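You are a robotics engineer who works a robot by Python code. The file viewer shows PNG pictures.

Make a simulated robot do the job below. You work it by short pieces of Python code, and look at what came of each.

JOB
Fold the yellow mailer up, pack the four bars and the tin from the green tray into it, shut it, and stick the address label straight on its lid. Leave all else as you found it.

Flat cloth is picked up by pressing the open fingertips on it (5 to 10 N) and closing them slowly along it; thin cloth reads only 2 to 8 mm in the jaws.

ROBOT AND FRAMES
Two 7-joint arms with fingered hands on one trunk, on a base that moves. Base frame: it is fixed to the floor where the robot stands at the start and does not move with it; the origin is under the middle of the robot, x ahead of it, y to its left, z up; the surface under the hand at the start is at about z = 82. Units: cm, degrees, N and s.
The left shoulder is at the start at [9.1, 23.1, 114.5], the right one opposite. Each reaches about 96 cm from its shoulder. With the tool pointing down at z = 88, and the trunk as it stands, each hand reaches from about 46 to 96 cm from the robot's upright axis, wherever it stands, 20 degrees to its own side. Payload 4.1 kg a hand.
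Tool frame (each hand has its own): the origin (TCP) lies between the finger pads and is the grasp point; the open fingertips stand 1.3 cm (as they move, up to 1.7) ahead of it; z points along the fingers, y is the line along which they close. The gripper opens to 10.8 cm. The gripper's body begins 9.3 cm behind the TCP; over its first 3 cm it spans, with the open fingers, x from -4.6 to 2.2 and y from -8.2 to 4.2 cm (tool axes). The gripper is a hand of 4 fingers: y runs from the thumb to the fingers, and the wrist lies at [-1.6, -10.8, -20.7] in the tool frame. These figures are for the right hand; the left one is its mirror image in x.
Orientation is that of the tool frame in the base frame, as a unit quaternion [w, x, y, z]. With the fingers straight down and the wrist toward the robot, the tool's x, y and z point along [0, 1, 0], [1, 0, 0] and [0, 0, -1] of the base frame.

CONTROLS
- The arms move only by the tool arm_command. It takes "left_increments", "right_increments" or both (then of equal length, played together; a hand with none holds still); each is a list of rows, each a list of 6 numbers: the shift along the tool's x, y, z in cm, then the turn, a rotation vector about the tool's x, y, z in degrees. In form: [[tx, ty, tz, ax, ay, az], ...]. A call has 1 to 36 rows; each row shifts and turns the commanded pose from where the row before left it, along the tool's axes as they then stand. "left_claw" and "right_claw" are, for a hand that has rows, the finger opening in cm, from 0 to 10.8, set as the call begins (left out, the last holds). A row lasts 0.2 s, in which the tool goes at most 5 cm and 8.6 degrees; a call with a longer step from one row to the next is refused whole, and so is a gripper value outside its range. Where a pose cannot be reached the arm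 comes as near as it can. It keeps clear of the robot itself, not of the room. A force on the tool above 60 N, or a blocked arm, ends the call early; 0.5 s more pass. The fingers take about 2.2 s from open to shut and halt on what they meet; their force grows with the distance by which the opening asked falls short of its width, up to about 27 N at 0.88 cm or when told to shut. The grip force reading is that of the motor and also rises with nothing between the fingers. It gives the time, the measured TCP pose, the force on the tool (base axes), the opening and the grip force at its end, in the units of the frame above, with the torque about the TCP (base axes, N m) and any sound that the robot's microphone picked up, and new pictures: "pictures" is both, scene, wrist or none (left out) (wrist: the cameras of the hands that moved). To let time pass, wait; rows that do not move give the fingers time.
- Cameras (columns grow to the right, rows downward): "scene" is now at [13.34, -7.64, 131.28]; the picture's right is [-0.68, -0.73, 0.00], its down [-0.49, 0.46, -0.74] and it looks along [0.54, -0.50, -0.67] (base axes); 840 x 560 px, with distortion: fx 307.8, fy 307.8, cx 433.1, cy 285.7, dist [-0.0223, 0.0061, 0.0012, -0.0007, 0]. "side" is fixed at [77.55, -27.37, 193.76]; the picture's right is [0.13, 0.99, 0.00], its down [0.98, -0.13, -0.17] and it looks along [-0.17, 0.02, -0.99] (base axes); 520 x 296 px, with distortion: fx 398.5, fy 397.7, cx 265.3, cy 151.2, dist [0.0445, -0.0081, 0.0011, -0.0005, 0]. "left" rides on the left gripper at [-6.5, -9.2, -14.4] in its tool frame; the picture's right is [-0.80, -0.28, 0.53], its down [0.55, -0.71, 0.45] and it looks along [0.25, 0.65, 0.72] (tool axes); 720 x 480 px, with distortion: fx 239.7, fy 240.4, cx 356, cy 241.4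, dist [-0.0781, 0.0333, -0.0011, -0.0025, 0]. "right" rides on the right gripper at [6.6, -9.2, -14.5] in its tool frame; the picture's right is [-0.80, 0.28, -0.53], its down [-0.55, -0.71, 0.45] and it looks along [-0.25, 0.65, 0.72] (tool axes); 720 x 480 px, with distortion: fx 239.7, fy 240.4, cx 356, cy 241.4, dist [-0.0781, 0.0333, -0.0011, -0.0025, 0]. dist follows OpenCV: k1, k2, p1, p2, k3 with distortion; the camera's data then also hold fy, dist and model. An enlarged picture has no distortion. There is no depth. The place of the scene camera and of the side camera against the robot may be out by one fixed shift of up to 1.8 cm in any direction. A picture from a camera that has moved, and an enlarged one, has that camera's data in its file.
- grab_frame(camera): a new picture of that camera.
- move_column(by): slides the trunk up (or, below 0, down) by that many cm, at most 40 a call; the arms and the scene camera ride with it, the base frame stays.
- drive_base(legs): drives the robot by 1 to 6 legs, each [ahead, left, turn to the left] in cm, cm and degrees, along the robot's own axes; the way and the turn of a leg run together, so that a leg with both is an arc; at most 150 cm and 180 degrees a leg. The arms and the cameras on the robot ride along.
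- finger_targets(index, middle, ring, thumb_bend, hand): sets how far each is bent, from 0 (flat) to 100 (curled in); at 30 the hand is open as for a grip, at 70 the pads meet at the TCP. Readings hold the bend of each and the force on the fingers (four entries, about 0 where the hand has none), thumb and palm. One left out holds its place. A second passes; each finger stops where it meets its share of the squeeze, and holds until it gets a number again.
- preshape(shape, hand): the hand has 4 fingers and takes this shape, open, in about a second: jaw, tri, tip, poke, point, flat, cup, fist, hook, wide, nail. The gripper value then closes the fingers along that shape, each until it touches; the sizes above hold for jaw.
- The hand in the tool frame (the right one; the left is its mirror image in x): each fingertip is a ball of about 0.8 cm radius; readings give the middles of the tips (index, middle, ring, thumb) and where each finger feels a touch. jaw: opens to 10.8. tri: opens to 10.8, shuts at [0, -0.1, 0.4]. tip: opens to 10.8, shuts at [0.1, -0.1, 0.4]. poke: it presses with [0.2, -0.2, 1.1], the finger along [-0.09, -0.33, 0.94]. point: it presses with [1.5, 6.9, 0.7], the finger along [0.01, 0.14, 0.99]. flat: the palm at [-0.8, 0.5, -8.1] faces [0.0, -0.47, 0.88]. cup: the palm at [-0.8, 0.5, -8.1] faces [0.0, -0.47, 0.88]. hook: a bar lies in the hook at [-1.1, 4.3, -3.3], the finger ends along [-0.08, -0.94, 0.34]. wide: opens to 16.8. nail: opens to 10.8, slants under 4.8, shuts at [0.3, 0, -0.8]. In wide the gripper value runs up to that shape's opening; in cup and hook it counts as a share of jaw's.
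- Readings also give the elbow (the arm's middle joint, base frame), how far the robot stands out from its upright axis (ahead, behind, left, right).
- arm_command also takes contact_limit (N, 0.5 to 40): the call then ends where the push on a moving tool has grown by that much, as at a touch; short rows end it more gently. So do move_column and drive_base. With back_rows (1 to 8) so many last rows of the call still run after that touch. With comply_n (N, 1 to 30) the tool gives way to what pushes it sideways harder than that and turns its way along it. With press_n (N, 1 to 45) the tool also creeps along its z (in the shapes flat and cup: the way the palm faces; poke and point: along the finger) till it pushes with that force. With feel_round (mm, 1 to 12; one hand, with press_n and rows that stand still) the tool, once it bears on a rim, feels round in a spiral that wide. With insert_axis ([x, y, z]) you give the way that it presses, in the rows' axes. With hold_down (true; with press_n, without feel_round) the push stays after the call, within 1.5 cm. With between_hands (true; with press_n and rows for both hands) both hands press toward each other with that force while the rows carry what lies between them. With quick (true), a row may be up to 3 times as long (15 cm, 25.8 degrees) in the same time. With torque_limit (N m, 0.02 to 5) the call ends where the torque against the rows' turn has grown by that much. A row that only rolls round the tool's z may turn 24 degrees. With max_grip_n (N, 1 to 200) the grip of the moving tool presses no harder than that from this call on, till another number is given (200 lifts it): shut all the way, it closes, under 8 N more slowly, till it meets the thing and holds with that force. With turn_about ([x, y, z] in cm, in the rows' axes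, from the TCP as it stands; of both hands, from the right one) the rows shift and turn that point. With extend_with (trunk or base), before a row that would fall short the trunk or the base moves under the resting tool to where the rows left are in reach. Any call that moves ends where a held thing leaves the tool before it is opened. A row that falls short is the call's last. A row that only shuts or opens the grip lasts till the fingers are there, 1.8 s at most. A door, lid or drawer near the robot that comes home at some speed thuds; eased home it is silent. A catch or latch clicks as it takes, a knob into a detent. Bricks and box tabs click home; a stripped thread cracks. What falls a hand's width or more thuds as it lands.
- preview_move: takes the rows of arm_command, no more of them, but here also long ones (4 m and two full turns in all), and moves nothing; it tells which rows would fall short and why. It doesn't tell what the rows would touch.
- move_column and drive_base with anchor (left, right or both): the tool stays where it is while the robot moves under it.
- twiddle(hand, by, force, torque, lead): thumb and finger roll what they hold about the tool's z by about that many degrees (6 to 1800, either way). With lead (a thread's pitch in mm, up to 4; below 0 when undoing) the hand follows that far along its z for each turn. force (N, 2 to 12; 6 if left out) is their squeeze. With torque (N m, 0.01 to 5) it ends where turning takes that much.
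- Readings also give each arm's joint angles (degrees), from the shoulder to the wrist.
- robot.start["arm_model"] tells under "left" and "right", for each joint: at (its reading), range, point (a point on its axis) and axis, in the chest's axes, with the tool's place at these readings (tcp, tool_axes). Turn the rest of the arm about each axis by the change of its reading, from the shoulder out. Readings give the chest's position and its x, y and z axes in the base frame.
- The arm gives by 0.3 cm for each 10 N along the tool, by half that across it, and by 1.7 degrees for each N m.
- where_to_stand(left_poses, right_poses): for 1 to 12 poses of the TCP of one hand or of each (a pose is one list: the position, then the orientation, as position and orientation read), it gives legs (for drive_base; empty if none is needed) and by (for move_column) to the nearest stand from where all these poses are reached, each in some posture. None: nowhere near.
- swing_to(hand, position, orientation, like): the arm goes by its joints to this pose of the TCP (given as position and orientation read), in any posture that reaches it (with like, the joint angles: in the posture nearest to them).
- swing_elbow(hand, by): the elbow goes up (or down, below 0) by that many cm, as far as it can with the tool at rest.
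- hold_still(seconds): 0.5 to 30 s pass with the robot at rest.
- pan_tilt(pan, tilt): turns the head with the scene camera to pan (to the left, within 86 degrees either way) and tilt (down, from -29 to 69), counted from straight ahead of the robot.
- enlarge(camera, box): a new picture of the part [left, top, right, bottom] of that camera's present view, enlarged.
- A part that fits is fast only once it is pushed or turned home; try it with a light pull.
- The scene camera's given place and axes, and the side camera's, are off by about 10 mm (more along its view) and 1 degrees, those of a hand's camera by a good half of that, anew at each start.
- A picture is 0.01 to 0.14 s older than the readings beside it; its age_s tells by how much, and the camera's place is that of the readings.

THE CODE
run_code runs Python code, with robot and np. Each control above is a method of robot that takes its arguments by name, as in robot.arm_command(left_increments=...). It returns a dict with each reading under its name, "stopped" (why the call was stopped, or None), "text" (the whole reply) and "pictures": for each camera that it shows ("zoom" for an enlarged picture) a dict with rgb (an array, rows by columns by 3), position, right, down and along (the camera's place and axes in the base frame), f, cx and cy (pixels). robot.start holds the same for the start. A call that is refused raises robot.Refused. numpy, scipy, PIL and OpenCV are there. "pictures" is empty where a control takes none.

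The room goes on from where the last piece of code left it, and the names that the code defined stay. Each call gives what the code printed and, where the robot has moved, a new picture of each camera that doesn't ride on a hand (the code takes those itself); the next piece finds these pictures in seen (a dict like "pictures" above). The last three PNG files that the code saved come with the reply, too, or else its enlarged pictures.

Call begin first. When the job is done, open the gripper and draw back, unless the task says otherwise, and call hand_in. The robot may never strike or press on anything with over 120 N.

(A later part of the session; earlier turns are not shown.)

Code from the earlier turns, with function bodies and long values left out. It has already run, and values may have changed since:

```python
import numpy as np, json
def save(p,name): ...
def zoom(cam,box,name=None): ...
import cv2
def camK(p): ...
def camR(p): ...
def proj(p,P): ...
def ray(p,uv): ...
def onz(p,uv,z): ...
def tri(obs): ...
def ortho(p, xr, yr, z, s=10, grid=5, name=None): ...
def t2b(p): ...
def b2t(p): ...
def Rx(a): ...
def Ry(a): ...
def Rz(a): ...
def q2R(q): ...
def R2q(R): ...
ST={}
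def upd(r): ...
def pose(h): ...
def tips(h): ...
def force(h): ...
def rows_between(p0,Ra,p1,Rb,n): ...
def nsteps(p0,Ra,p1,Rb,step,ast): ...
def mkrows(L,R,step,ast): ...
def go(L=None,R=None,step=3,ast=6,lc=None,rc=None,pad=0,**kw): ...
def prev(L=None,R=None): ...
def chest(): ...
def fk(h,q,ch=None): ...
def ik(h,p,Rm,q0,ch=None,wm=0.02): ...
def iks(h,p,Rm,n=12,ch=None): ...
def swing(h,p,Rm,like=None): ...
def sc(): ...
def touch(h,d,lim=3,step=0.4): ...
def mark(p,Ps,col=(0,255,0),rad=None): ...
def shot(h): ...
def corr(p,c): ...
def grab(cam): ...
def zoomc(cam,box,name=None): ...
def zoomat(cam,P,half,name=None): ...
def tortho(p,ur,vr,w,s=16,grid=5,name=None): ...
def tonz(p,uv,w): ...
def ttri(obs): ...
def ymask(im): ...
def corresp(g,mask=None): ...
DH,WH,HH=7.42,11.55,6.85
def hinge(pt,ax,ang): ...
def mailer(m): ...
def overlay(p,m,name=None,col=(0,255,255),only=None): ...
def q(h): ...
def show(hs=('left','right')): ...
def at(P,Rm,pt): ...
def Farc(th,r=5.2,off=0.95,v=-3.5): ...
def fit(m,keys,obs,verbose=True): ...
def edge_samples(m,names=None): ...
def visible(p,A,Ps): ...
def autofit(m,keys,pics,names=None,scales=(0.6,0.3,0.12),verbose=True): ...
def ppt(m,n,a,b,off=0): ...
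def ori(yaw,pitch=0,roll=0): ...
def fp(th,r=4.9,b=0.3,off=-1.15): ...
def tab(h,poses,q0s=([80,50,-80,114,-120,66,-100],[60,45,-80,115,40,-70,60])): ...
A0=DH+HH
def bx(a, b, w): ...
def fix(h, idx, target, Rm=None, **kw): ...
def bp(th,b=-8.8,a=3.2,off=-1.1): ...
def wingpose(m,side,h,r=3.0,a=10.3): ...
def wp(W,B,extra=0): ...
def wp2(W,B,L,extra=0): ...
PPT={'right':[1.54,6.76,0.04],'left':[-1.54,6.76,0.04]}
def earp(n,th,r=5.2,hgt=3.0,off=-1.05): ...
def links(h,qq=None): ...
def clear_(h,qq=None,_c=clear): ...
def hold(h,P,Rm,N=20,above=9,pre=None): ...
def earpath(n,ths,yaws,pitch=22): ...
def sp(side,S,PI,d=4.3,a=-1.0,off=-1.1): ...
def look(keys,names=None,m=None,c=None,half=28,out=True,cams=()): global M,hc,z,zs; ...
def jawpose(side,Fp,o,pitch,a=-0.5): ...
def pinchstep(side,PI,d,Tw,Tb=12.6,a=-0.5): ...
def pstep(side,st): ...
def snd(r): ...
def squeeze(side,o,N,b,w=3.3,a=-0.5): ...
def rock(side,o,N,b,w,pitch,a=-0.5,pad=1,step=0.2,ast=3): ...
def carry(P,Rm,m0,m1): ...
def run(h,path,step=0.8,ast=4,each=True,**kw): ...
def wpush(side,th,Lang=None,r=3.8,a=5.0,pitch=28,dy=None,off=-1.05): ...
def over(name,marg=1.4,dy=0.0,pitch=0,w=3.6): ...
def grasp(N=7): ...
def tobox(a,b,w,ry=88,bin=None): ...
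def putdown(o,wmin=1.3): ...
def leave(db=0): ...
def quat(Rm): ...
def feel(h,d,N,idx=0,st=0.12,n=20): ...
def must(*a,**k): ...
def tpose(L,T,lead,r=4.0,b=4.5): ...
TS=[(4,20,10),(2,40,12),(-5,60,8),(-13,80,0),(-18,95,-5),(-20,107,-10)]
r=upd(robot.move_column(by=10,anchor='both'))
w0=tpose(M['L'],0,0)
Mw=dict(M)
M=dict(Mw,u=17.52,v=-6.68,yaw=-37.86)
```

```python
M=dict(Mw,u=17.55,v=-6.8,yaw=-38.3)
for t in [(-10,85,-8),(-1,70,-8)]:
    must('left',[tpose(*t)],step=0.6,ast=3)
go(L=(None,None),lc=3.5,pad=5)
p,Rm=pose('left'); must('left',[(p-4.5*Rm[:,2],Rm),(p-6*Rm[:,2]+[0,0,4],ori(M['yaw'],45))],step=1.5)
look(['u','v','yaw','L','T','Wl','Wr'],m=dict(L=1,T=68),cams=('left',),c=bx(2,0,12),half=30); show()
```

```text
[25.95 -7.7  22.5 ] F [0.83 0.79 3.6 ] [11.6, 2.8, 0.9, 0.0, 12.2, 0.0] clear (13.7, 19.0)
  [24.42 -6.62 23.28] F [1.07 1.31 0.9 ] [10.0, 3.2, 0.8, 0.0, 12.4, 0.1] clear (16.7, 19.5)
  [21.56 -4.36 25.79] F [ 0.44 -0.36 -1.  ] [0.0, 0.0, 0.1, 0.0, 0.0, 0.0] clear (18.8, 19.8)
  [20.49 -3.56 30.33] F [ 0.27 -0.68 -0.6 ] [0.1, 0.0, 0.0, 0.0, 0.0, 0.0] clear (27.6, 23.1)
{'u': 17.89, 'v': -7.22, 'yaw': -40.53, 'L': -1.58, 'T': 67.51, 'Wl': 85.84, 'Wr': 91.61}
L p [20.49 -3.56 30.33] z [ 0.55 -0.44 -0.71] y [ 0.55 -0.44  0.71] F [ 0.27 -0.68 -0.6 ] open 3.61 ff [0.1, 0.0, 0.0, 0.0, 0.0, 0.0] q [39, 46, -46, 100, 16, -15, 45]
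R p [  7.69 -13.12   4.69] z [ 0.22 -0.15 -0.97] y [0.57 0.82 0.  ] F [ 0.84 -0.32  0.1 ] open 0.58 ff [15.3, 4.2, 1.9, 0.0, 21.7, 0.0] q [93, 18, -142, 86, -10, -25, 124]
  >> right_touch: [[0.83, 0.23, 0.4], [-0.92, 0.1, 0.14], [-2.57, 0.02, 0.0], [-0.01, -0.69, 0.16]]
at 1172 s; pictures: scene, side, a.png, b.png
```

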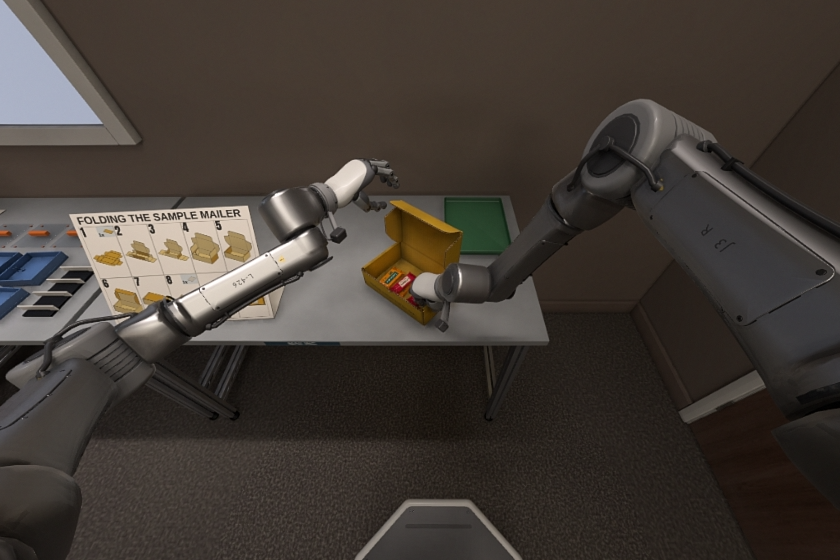

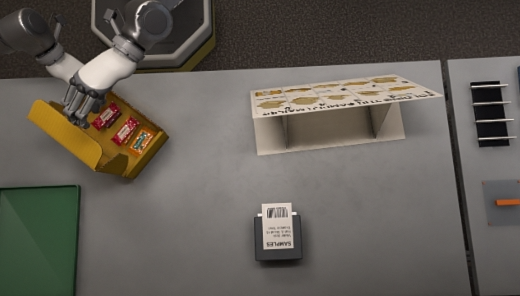

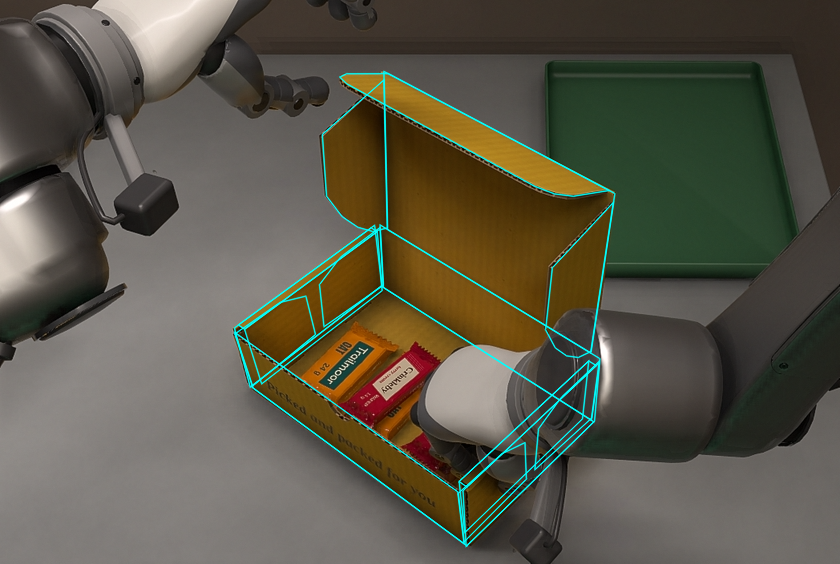

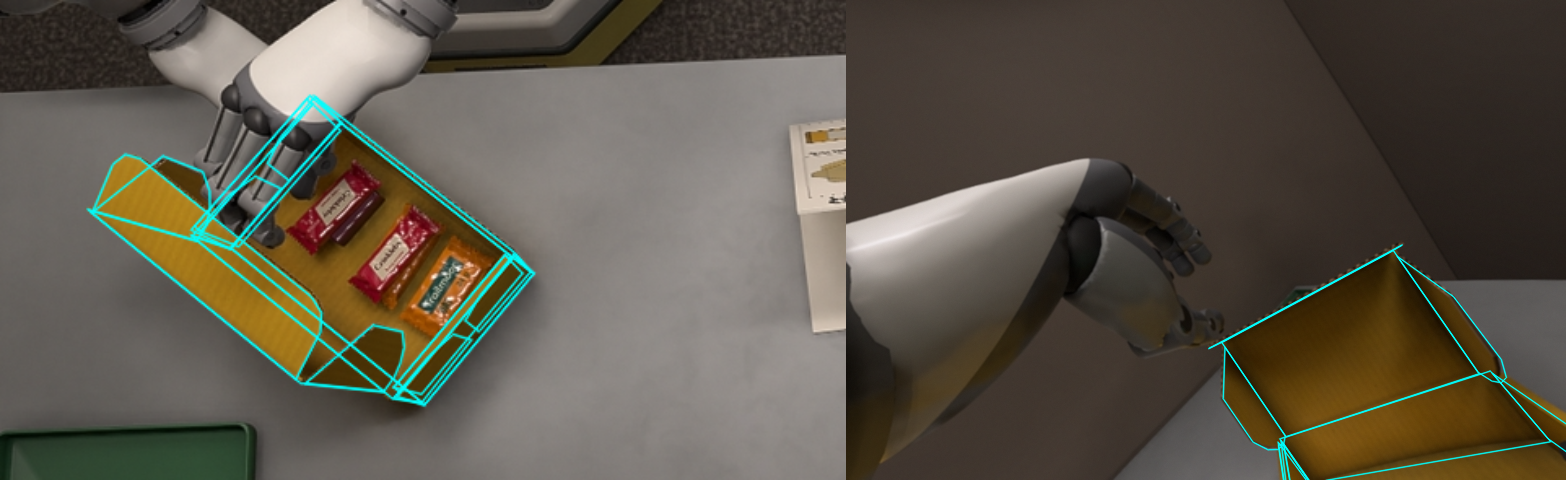

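```python
go(R=(None,None),rc=3.2,pad=4)
p,Rm=pose('right'); Rb=Rz(M['yaw'])
must('right',[(p-5.5*Rm[:,2],Rm),(bx(-5,-26,13),ori(M['yaw']+100,15))],step=2)
upd(robot.preshape(shape='point',hand='right'))
look(['u','v','yaw','L','T','Wl','Wr'],c=bx(2,0,12),half=30,out=False)
Rs=ori(M['yaw']+106,20)
must('right',[at(bx(10.5,-20,9),Rs,PPT['right']),at(bx(10.2,-6,6),Rs,PPT['right']),at(bx(9.4,-0.5,5.2),Rs,PPT['right'])],step=2); print(tips('right'))
look(['u','v','yaw'],cams=('left','right'),c=bx(2,0,12),half=30)
```

```text
[  6.45 -12.33  10.28] F [-0.84  0.32  0.2 ] [0.0, 0.1, 0.0, 0.0, 0.0, 0.0] clear (21.4, 46.3)
  [ -2.69 -23.98  12.82] F [ 0.96 -0.51 -0.3 ] [0.0, 0.1, 0.0, 0.1, 0.0, 0.1] clear (21.8, 65.2)
{'u': 17.89, 'v': -7.3, 'yaw': -40.26, 'L': -1.27, 'T': 66.78, 'Wl': 85.97, 'Wr': 95.44}
  [ 11.75 -35.7    6.8 ] F [0.25 0.53 0.4 ] [0.0, 0.0, 0.0, 0.1, 0.0, 0.0] clear (15.2, 74.2)
  [ 20.74 -24.75   3.66] F [-0.86  0.52  0.5 ] [0.0, 0.0, 0.1, 0.1, 0.1, 0.0] clear (9.0, 62.4)
  [ 23.7  -20.22   2.67] F [0.34 0.64 0.2 ] [0.0, 0.1, 0.0, 0.0, 0.0, 0.0] clear (8.4, 57.9)
[[ 24.98 -13.75   5.16]
 [ 23.54 -23.13   8.15]
 [ 24.62 -24.31   8.76]
 [ 23.56 -17.76   6.56]]
{'u': 17.82, 'v': -7.4, 'yaw': -39.71}
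at 1185 s; pictures: scene, side, a.png, b.png
```

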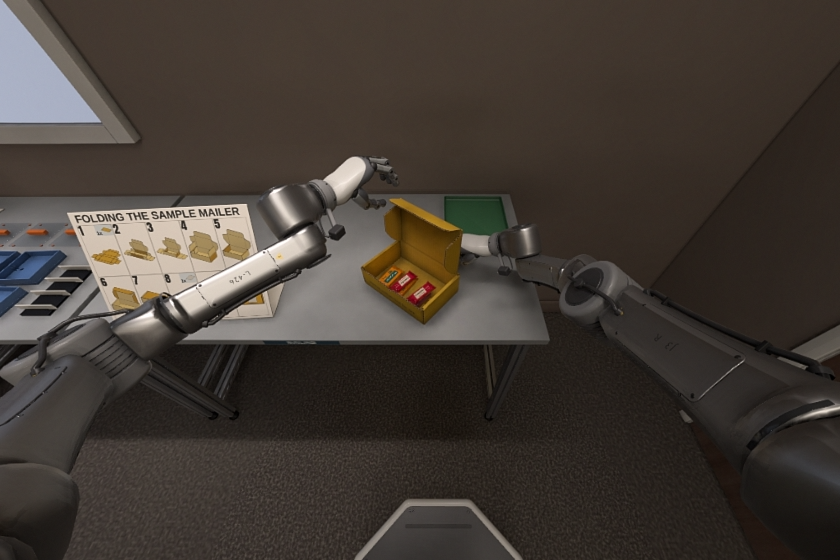

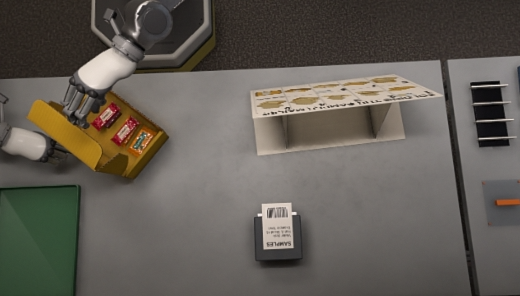

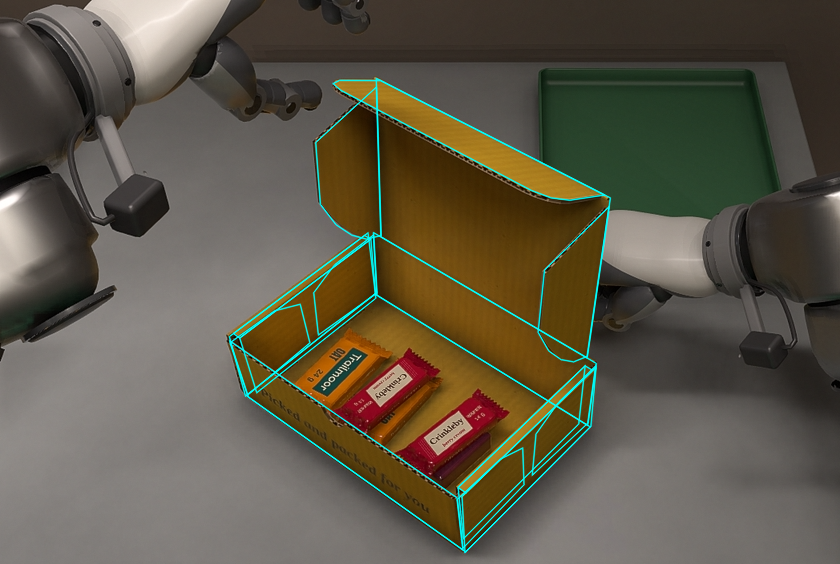

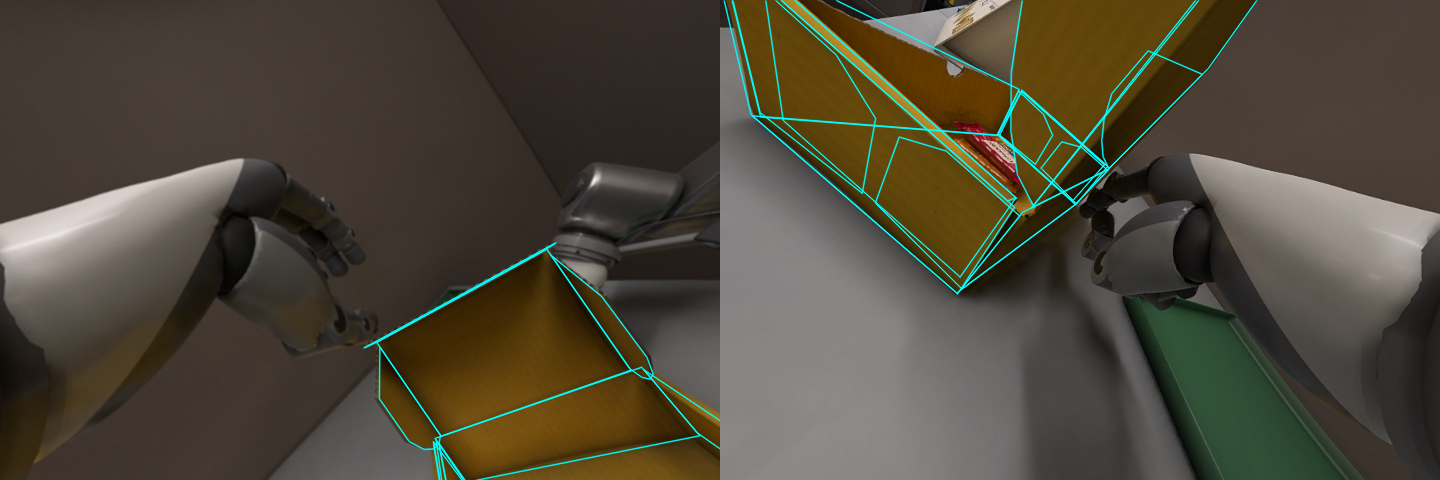

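```python
go(R=at(bx(8.95,-0.5,5.2),Rs,PPT['right']),step=0.3,pad=1); print(ST['right_finger forces'])
look(['u','v','yaw','F','B','L','T'],m=dict(F=85),cams=('left','right'),c=bx(2,0,12),half=30,names=['F','B','L','T','Wl','Wr','Sr'],out=True)
go(L=(None,None),lc=5,pad=4,max_grip_n=12)
TH=np.array(ST['left_fingertips'][3]); FI=np.array(ST['left_fingertips'][1]); print(TH,FI)
def cpose(L,T,pitch,r=3.7,b=0,off=-1.02):
    m=dict(M,L=L,T=T); P=ppt(m,'T',A0+14.4+r,b,off)
    return at(P,ori(M['yaw'],pitch),TH)
def fgap(L,T,pitch,r=3.7):
    P,Rm=cpose(L,T,pitch,r); mailer(dict(M,L=L,T=T)); x=np.linalg.inv(mailer.T['L'])@np.r_[P+Rm@FI,1]
    tip=ppt(dict(M,L=L,T=T),'T',A0+20.6,0,-0.25); mailer(dict(M,L=L,T=T)); y=np.linalg.inv(mailer.T['F'])@np.r_[tip,1]
    return 'finger below crease %.1f gap %.1f | tip inside %.1f above %.1f'%(A0+14.4-x[0],-x[2]-1.02,y[2],-y[0]-DH-6.8)
for t in [(0,67,0),(10,73,0),(25,76,0),(40,78,0),(50,84,5),(58,95,12),(63,101,18),(68,102,22),(73,100,25)]: print(t,fgap(*t))
```

```text
[0.1, 0.0, 0.0, 0.0, 0.1, 0.0]
{'u': 17.79, 'v': -7.45, 'yaw': -39.56, 'F': 88.2, 'B': 84.88, 'L': 0.81, 'T': 66.28}
[ 0.32 -3.32  0.25] [0.78 3.19 0.4 ]
(0, 67, 0) finger below crease -2.8 gap 2.5 | tip inside 12.1 above 17.1
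(10, 73, 0) finger below crease -1.4 gap 2.2 | tip inside 8.9 above 15.6
(25, 76, 0) finger below crease 0.5 gap 1.7 | tip inside 5.0 above 13.0
(40, 78, 0) finger below crease 2.1 gap 0.8 | tip inside 1.9 above 9.6
(50, 84, 5) finger below crease 2.9 gap 0.3 | tip inside 0.7 above 6.5
(58, 95, 12) finger below crease 3.7 gap 0.0 | tip inside 0.8 above 3.6
(63, 101, 18) finger below crease 4.0 gap 0.1 | tip inside 1.1 above 2.0
(68, 102, 22) finger below crease 4.1 gap -0.0 | tip inside 1.0 above 0.6
(73, 100, 25) finger below crease 4.2 gap -0.2 | tip inside 0.8 above -0.6
at 1188 s; pictures: scene, side, a.png, b.png
```

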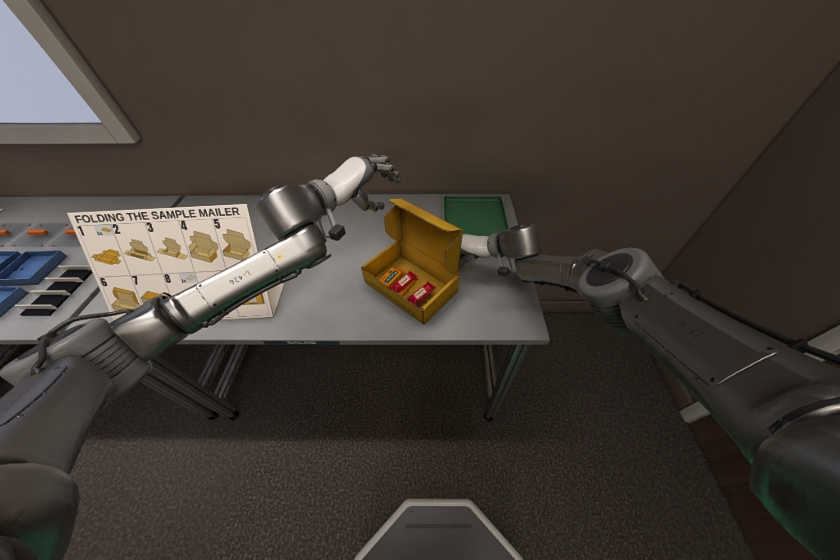

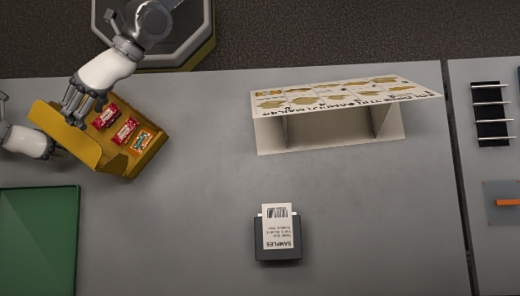

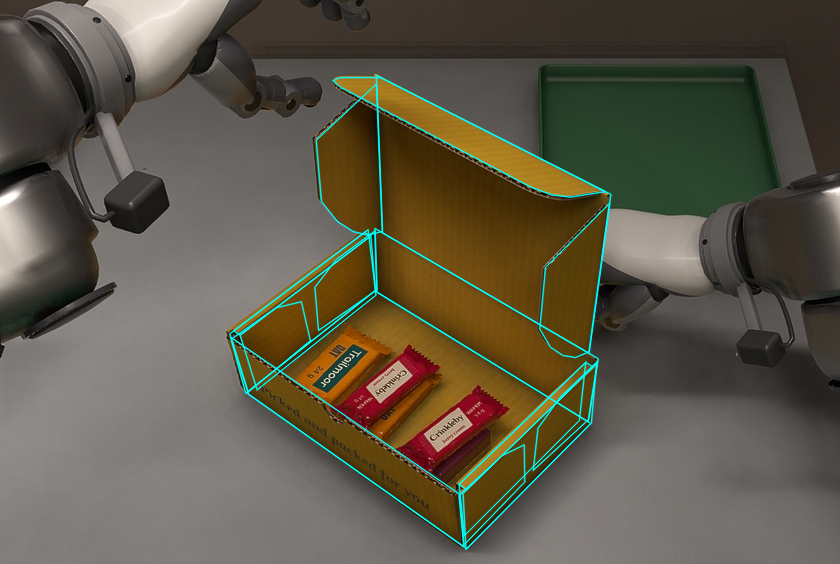

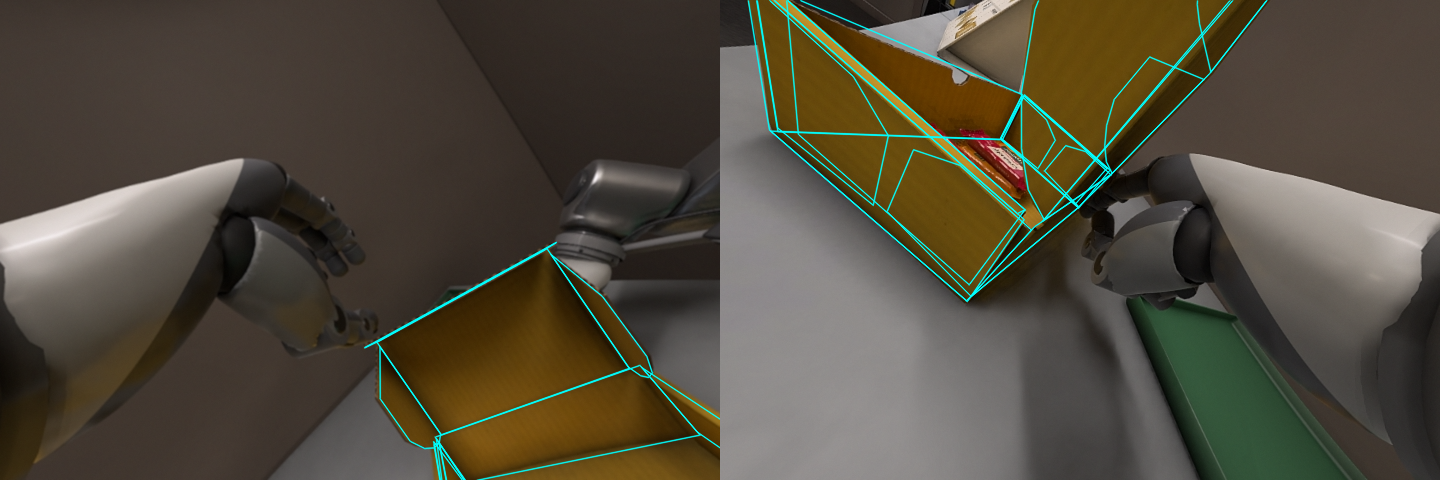

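```python
M.update(F=85.5); Mw=dict(M)
w0=cpose(M['L'],M['T'],5)
must('left',[(w0[0]+[0,0,5]-Rz(M['yaw'])@np.array([2,0,0]),ori(M['yaw'],20)),(w0[0]+[0,0,1.5],w0[1])],step=1.5); show('left')
must('left',[w0]+[cpose(*t) for t in [(10,73,3),(20,76,0),(30,77,0),(40,78,0)]],step=0.6,ast=3)
look(['u','v','yaw','L','T'],m=dict(L=40,T=78),cams=('left','right'),c=bx(0,0,8),half=24)
```

```text
[ 23.45 -12.55  29.43] F [-0.02  0.2   0.4 ] [0.0, 0.0, 0.0, 0.1, 0.1, 0.1] clear (36.3, 28.6)
  [ 24.94 -13.67  26.21] F [ 0.84  0.69 -0.1 ] [0.0, 0.1, 0.0, 0.1, 0.0, 0.1] clear (37.0, 30.8)
L p [ 24.94 -13.67  26.21] z [ 0.06 -0.05 -1.  ] y [ 0.77 -0.63  0.08] F [ 0.84  0.69 -0.1 ] open 4.85 ff [0.0, 0.1, 0.0, 0.1, 0.0, 0.1] q [78, 36, -78, 79, 68, -42, 28]
  [ 25.1  -13.91  24.53] F [1.35 0.54 0.1 ] [0.0, 0.1, 0.0, 0.0, 1.1, 0.0] clear (35.4, 30.3)
  [ 22.68 -11.89  23.74] F [ 0.51 -0.05  2.1 ] [0.0, 0.0, 0.0, 0.1, 1.5, 0.0] clear (34.8, 29.7)
  [ 20.55 -10.22  22.11] F [ 0.13 -0.29  2.8 ] [0.1, 0.0, 0.0, 0.0, 2.0, 0.0] clear (33.6, 29.5)
  [18.69 -8.66 20.53] F [-0.26 -0.43  2.5 ] [0.1, 0.0, 0.0, 0.0, 2.6, 0.0] clear (32.0, 29.0)
  [17.11 -7.19 18.49] F [ 0.08 -0.8   1.9 ] [0.0, 0.0, 0.1, 0.1, 1.9, 0.0] clear (29.9, 28.5)
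{'u': 17.87, 'v': -7.71, 'yaw': -40.15, 'L': 43.82, 'T': 71.45}
at 1199 s; pictures: scene, side, a.png, b.png
```

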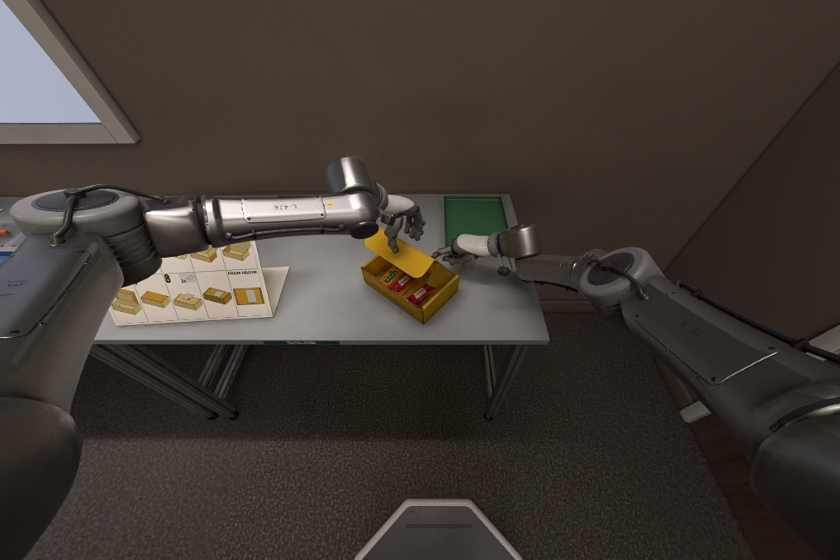

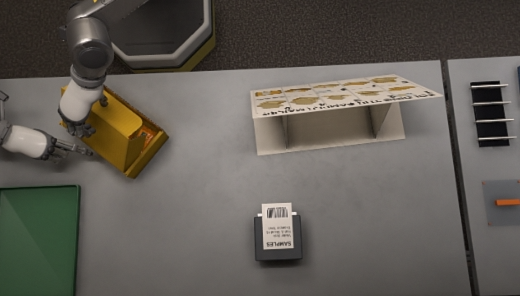

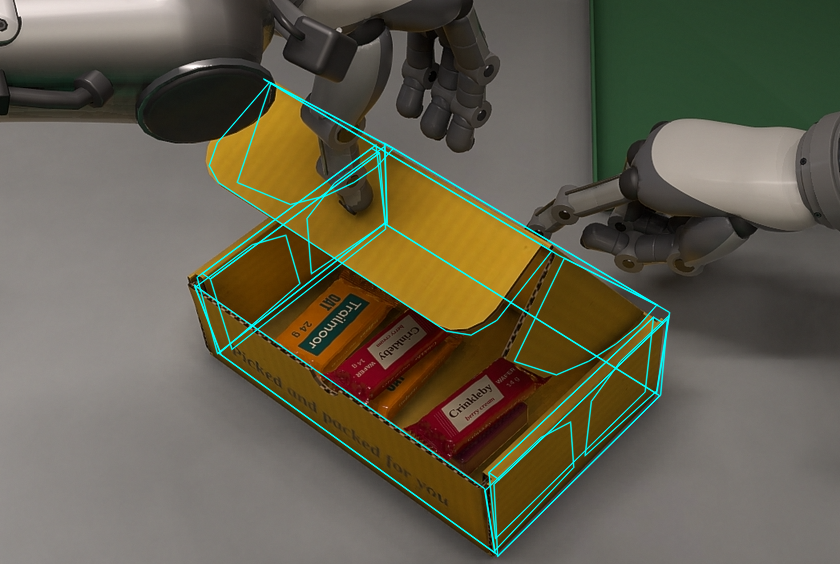

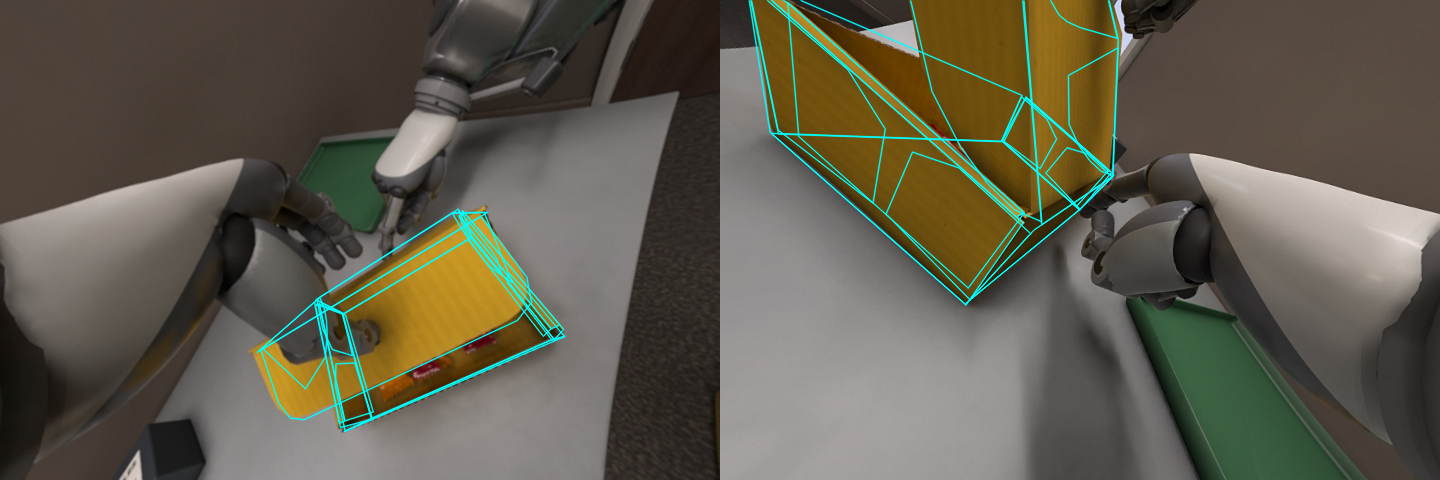

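```python
M=dict(Mw)
look(['F','B','L','T'],m=dict(B=92,L=36,T=72,F=84),cams=('left','right'),c=bx(0,0,8),half=24,names=['F','B','L','T','Wr'])
zz=zoomat('side',bx(3,10.7,8),10); save(zz,'c.png')
```

```text
{'F': 87.62, 'B': 89.71, 'L': 36.03, 'T': 79.43}
at 1199 s; pictures: a.png, b.png, c.png
```

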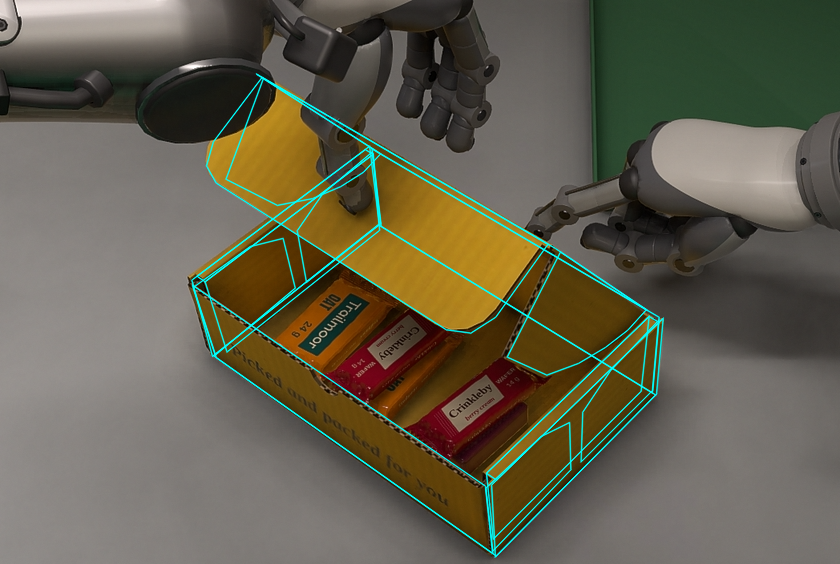

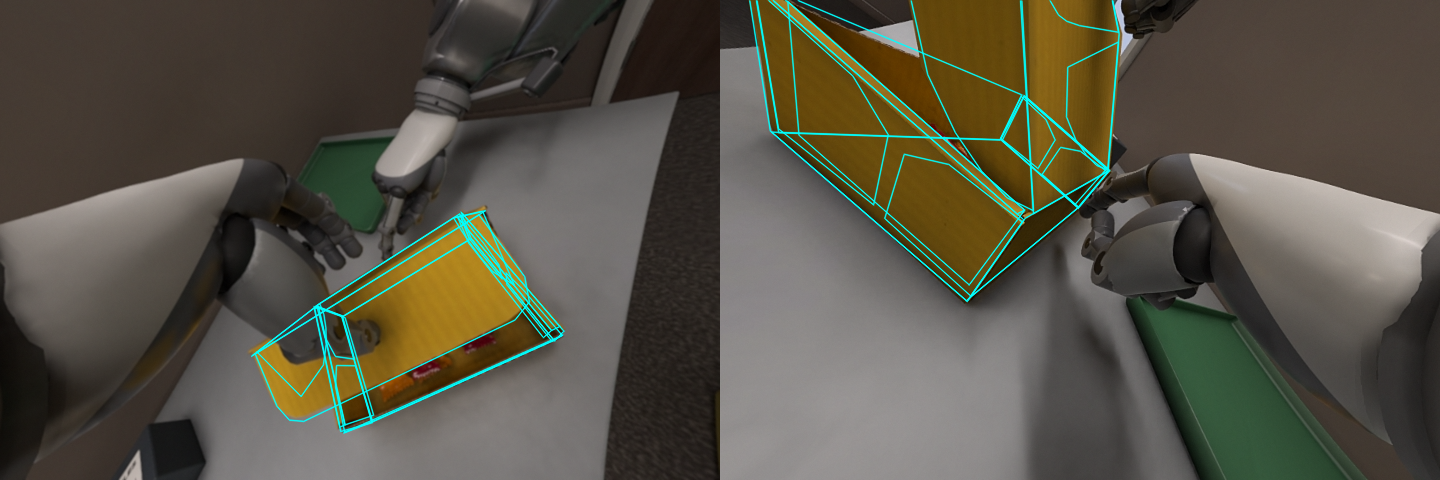

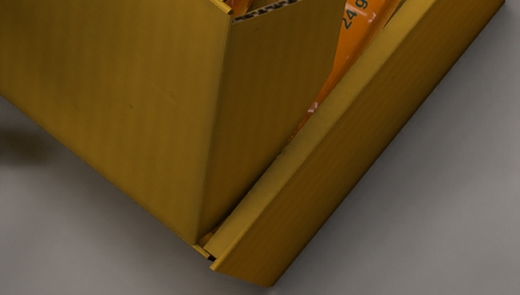

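```python
M=dict(Mw,B=86)
for t in [(48,84,4),(55,92,10),(61,98,16),(65,100,19)]:
    must('left',[cpose(*t)],step=0.5,ast=3); print('   R',force('right'),ST['right_finger forces'][0],fgap(*t))
Mw=dict(M)
look(['u','v','yaw','B','L','T'],m=dict(L=65,T=100),cams=('left','right'),c=bx(0,0,8),half=24)
```

```text
[15.74 -6.09 16.57] F [-0.7   1.94  2.9 ] [0.1, 0.0, 0.0, 0.0, 3.2, 0.1] clear (27.4, 27.6)
   R [0.28 0.23 0.2 ] 0.0 finger below crease 2.9 gap 0.3 | tip inside 1.3 above 6.7
  [15.12 -5.8  14.32] F [-1.3   0.98  2.3 ] [0.0, 0.1, 0.1, 0.0, 3.4, 0.0] clear (24.3, 26.2)
   R [ 0.94 -0.31 -0.8 ] 0.7 finger below crease 3.5 gap 0.1 | tip inside 1.1 above 4.2
  [14.84 -5.41 13.25] F [-2.35  2.38  3.  ] [0.0, 0.1, 0.0, 0.0, 3.4, 0.0] clear (21.2, 25.0)
   R [ 1.72 -0.13  0.4 ] 1.6 finger below crease 3.9 gap -0.0 | tip inside 1.1 above 2.3
  [14.62 -4.99 12.  ] F [-2.71  2.95  2.1 ] [0.1, 0.1, 0.0, 0.0, 4.0, 0.0] clear (19.1, 24.4)
   R [ 1.54 -1.35  0.3 ] 2.9 finger below crease 4.1 gap -0.1 | tip inside 1.1 above 1.2
{'u': 18.5, 'v': -8.16, 'yaw': -40.84, 'B': 92.75, 'L': 62.98, 'T': 89.23}
at 1205 s; pictures: scene, side, a.png, b.png
```

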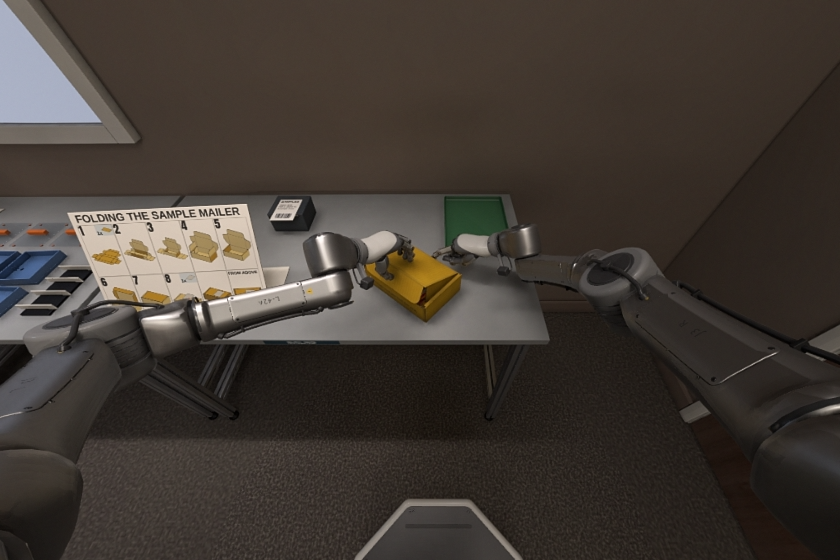

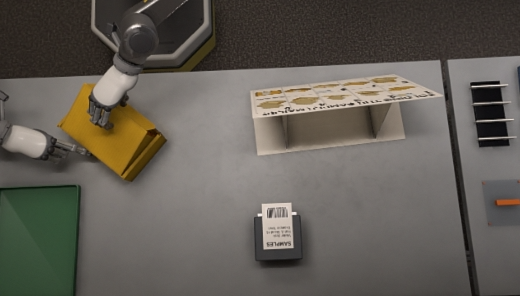

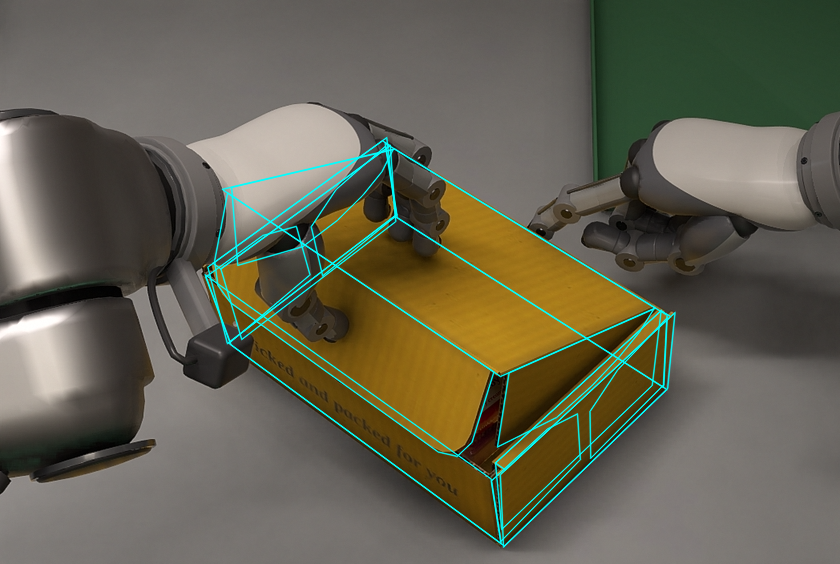

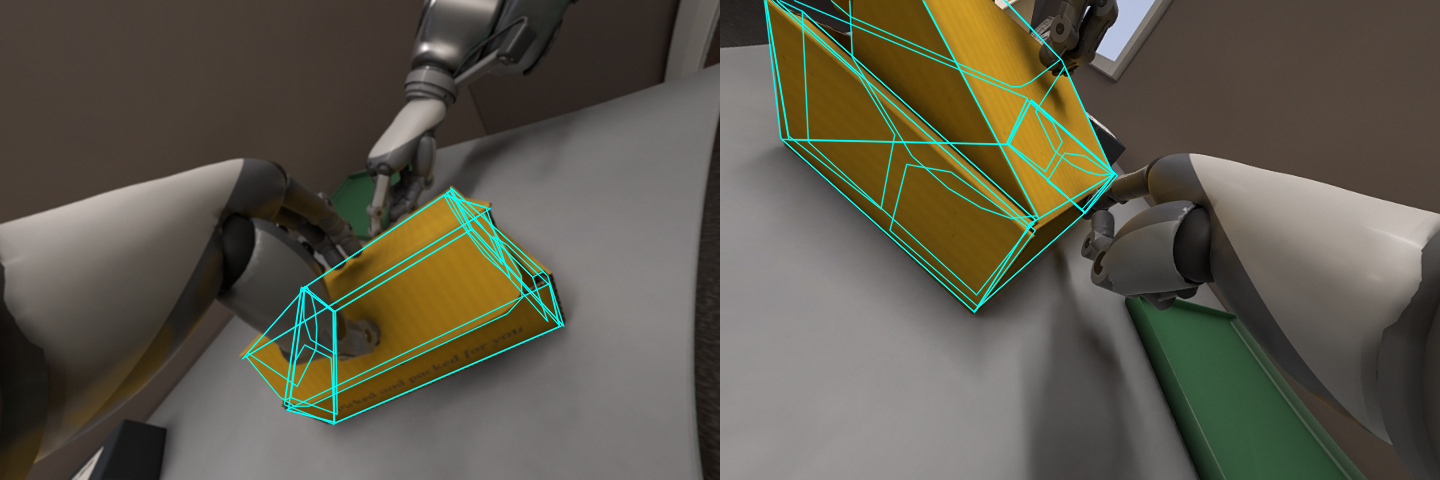

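```python
print('now',fgap(M['L'],M['T'],19))
mailer(M); th=tips('left')[3]; print('thumb on tuck',(np.linalg.inv(mailer.T['T'])@np.r_[th,1])[:3]-[A0+14.4,0,0])
for t in [(58,98,19),(58,105,21),(59,109,22),(63,108,25),(67,106,28)]: print(t,fgap(*t),cpose(*t)[0])
Mw=dict(M)
for t in [(59,98,19),(58,106,21)]:
    must('left',[cpose(*t)],step=0.3,ast=3); print('   R',force('right'),ST['right_finger forces'][0])
look(['u','v','yaw','B','L','T'],m=dict(L=58,T=104),cams=('left','right'),c=bx(0,0,8),half=24); print('now',fgap(M['L'],M['T'],21))
```

```text
now finger below crease 3.8 gap -0.4 | tip inside -0.9 above 0.5
thumb on tuck [ 2.95  0.1  -0.87]
(58, 98, 19) finger below crease 4.0 gap -0.1 | tip inside 0.1 above 1.4 [14.73 -5.32 12.32]
(58, 105, 21) finger below crease 4.3 gap 0.1 | tip inside 0.8 above 1.1 [14.99 -5.55 12.17]
(59, 109, 22) finger below crease 4.5 gap 0.1 | tip inside 1.2 above 0.7 [15.11 -5.65 11.85]
(63, 108, 25) finger below crease 4.5 gap -0.0 | tip inside 1.0 above -0.2 [14.85 -5.43 11.02]
(67, 106, 28) finger below crease 4.5 gap -0.1 | tip inside 0.7 above -1.2 [14.59 -5.2  10.19]
  [14.96 -5.39 12.31] F [-3.67  3.55  2.9 ] [0.0, 0.0, 0.0, 0.1, 5.2, 0.0] clear (19.1, 24.3)
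   R [ 1.91 -3.03  0.5 ] 3.5
  [14.91 -5.55 12.01] F [-2.88  3.73  2.8 ] [0.0, 0.0, 0.1, 0.0, 5.3, 0.0] clear (18.4, 23.8)
   R [ 3.06 -2.51 -0.5 ] 4.3
{'u': 18.58, 'v': -8.31, 'yaw': -40.69, 'B': 93.71, 'L': 60.12, 'T': 96.87}
now finger below crease 4.0 gap -0.1 | tip inside -0.2 above 0.7
at 1206 s; pictures: scene, side, a.png, b.png
```

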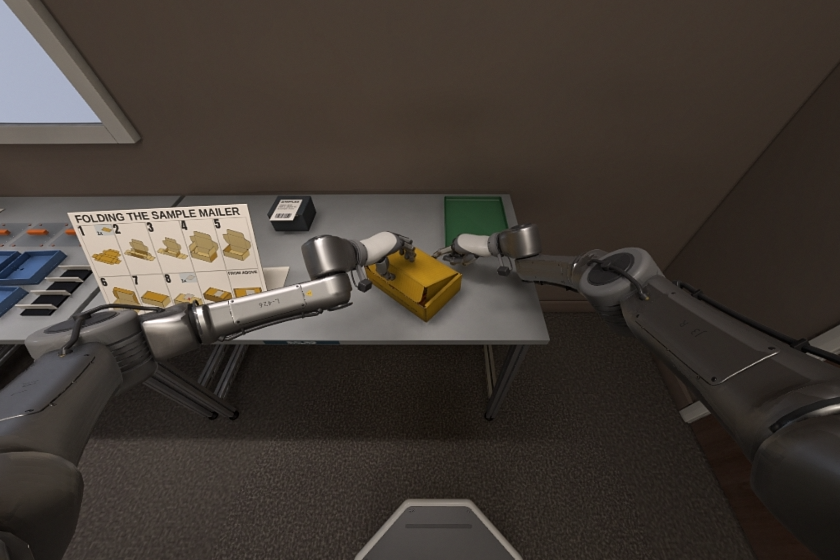

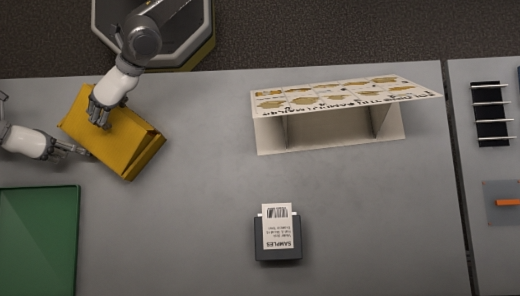

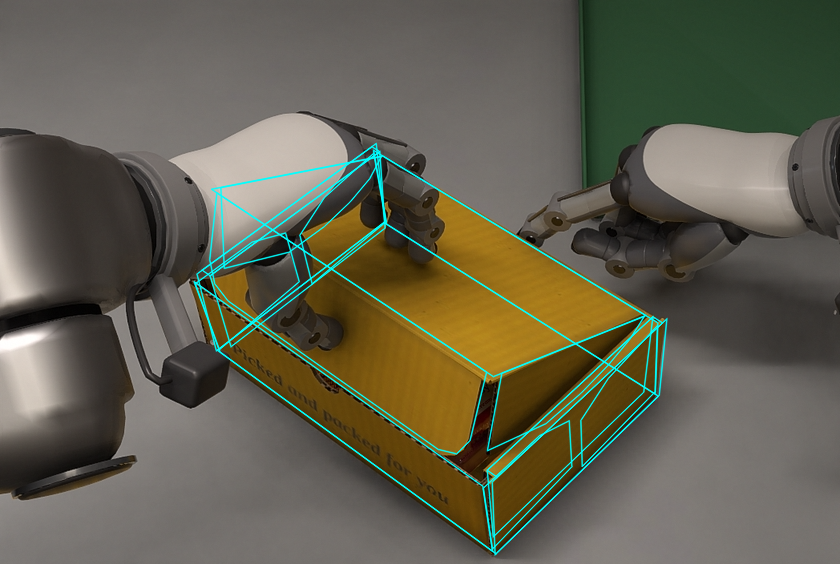

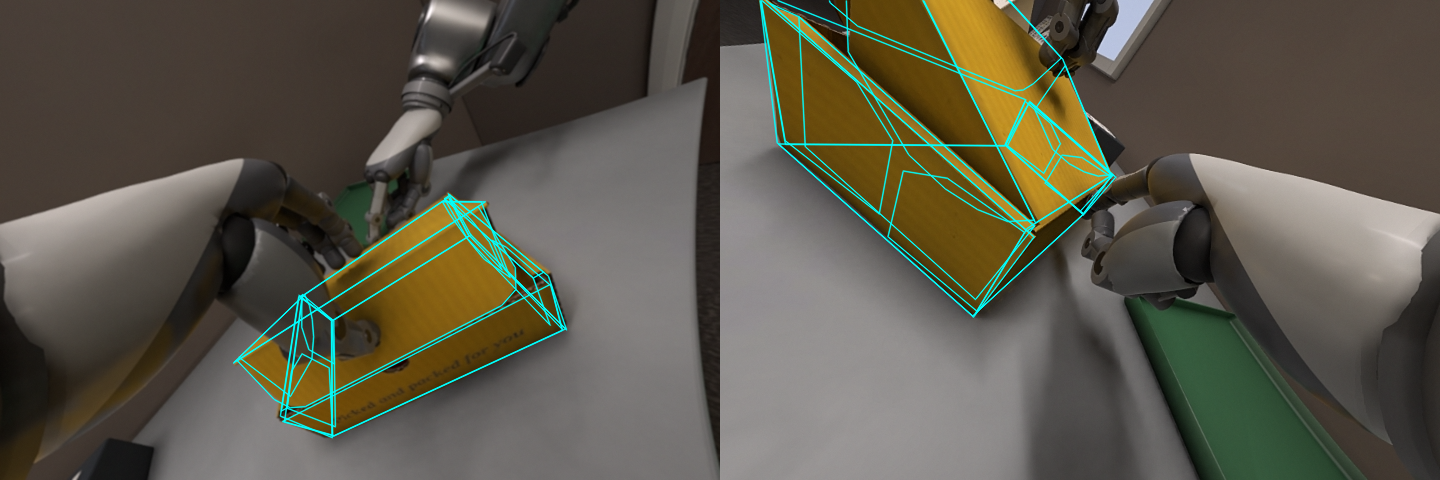

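```python
Rb=Rz(M['yaw']); pc,Rc=cpose(0,0,0); 
p,Rm=pose('left'); tgt=p+Rb@np.array([0.75,0,-0.15])
must('left',[(tgt,Rm)],step=0.2,pad=1); print('   R',force('right'),ST['right_finger forces'][0])
look(['u','v','yaw','B','L','T'],m=dict(L=59,T=105),cams=('left','right'),c=bx(0,0,8),half=24); print('now',fgap(M['L'],M['T'],21))
zl=zoomat('left',bx(-7.5,-3,7.5),8); zc=zoomat('scene',bx(-7.5,-4,7.5),9); save(np.hstack([cv2.resize(zl['rgb'],(720,480)),cv2.resize(zc['rgb'],(720,480))]),'c.png')
```

```text
[15.27 -6.13 11.84] F [-4.15  4.31  2.1 ] [0.1, 0.1, 0.0, 0.0, 6.3, 0.1] clear (18.2, 23.8)
   R [ 2.08 -3.71  0.2 ] 5.1
{'u': 18.67, 'v': -8.49, 'yaw': -40.43, 'B': 93.7, 'L': 61.13, 'T': 112.35}
now finger below crease 5.1 gap -0.2 | tip inside 1.3 above -0.1
at 1208 s; pictures: scene, side, a.png, b.png, c.png
```

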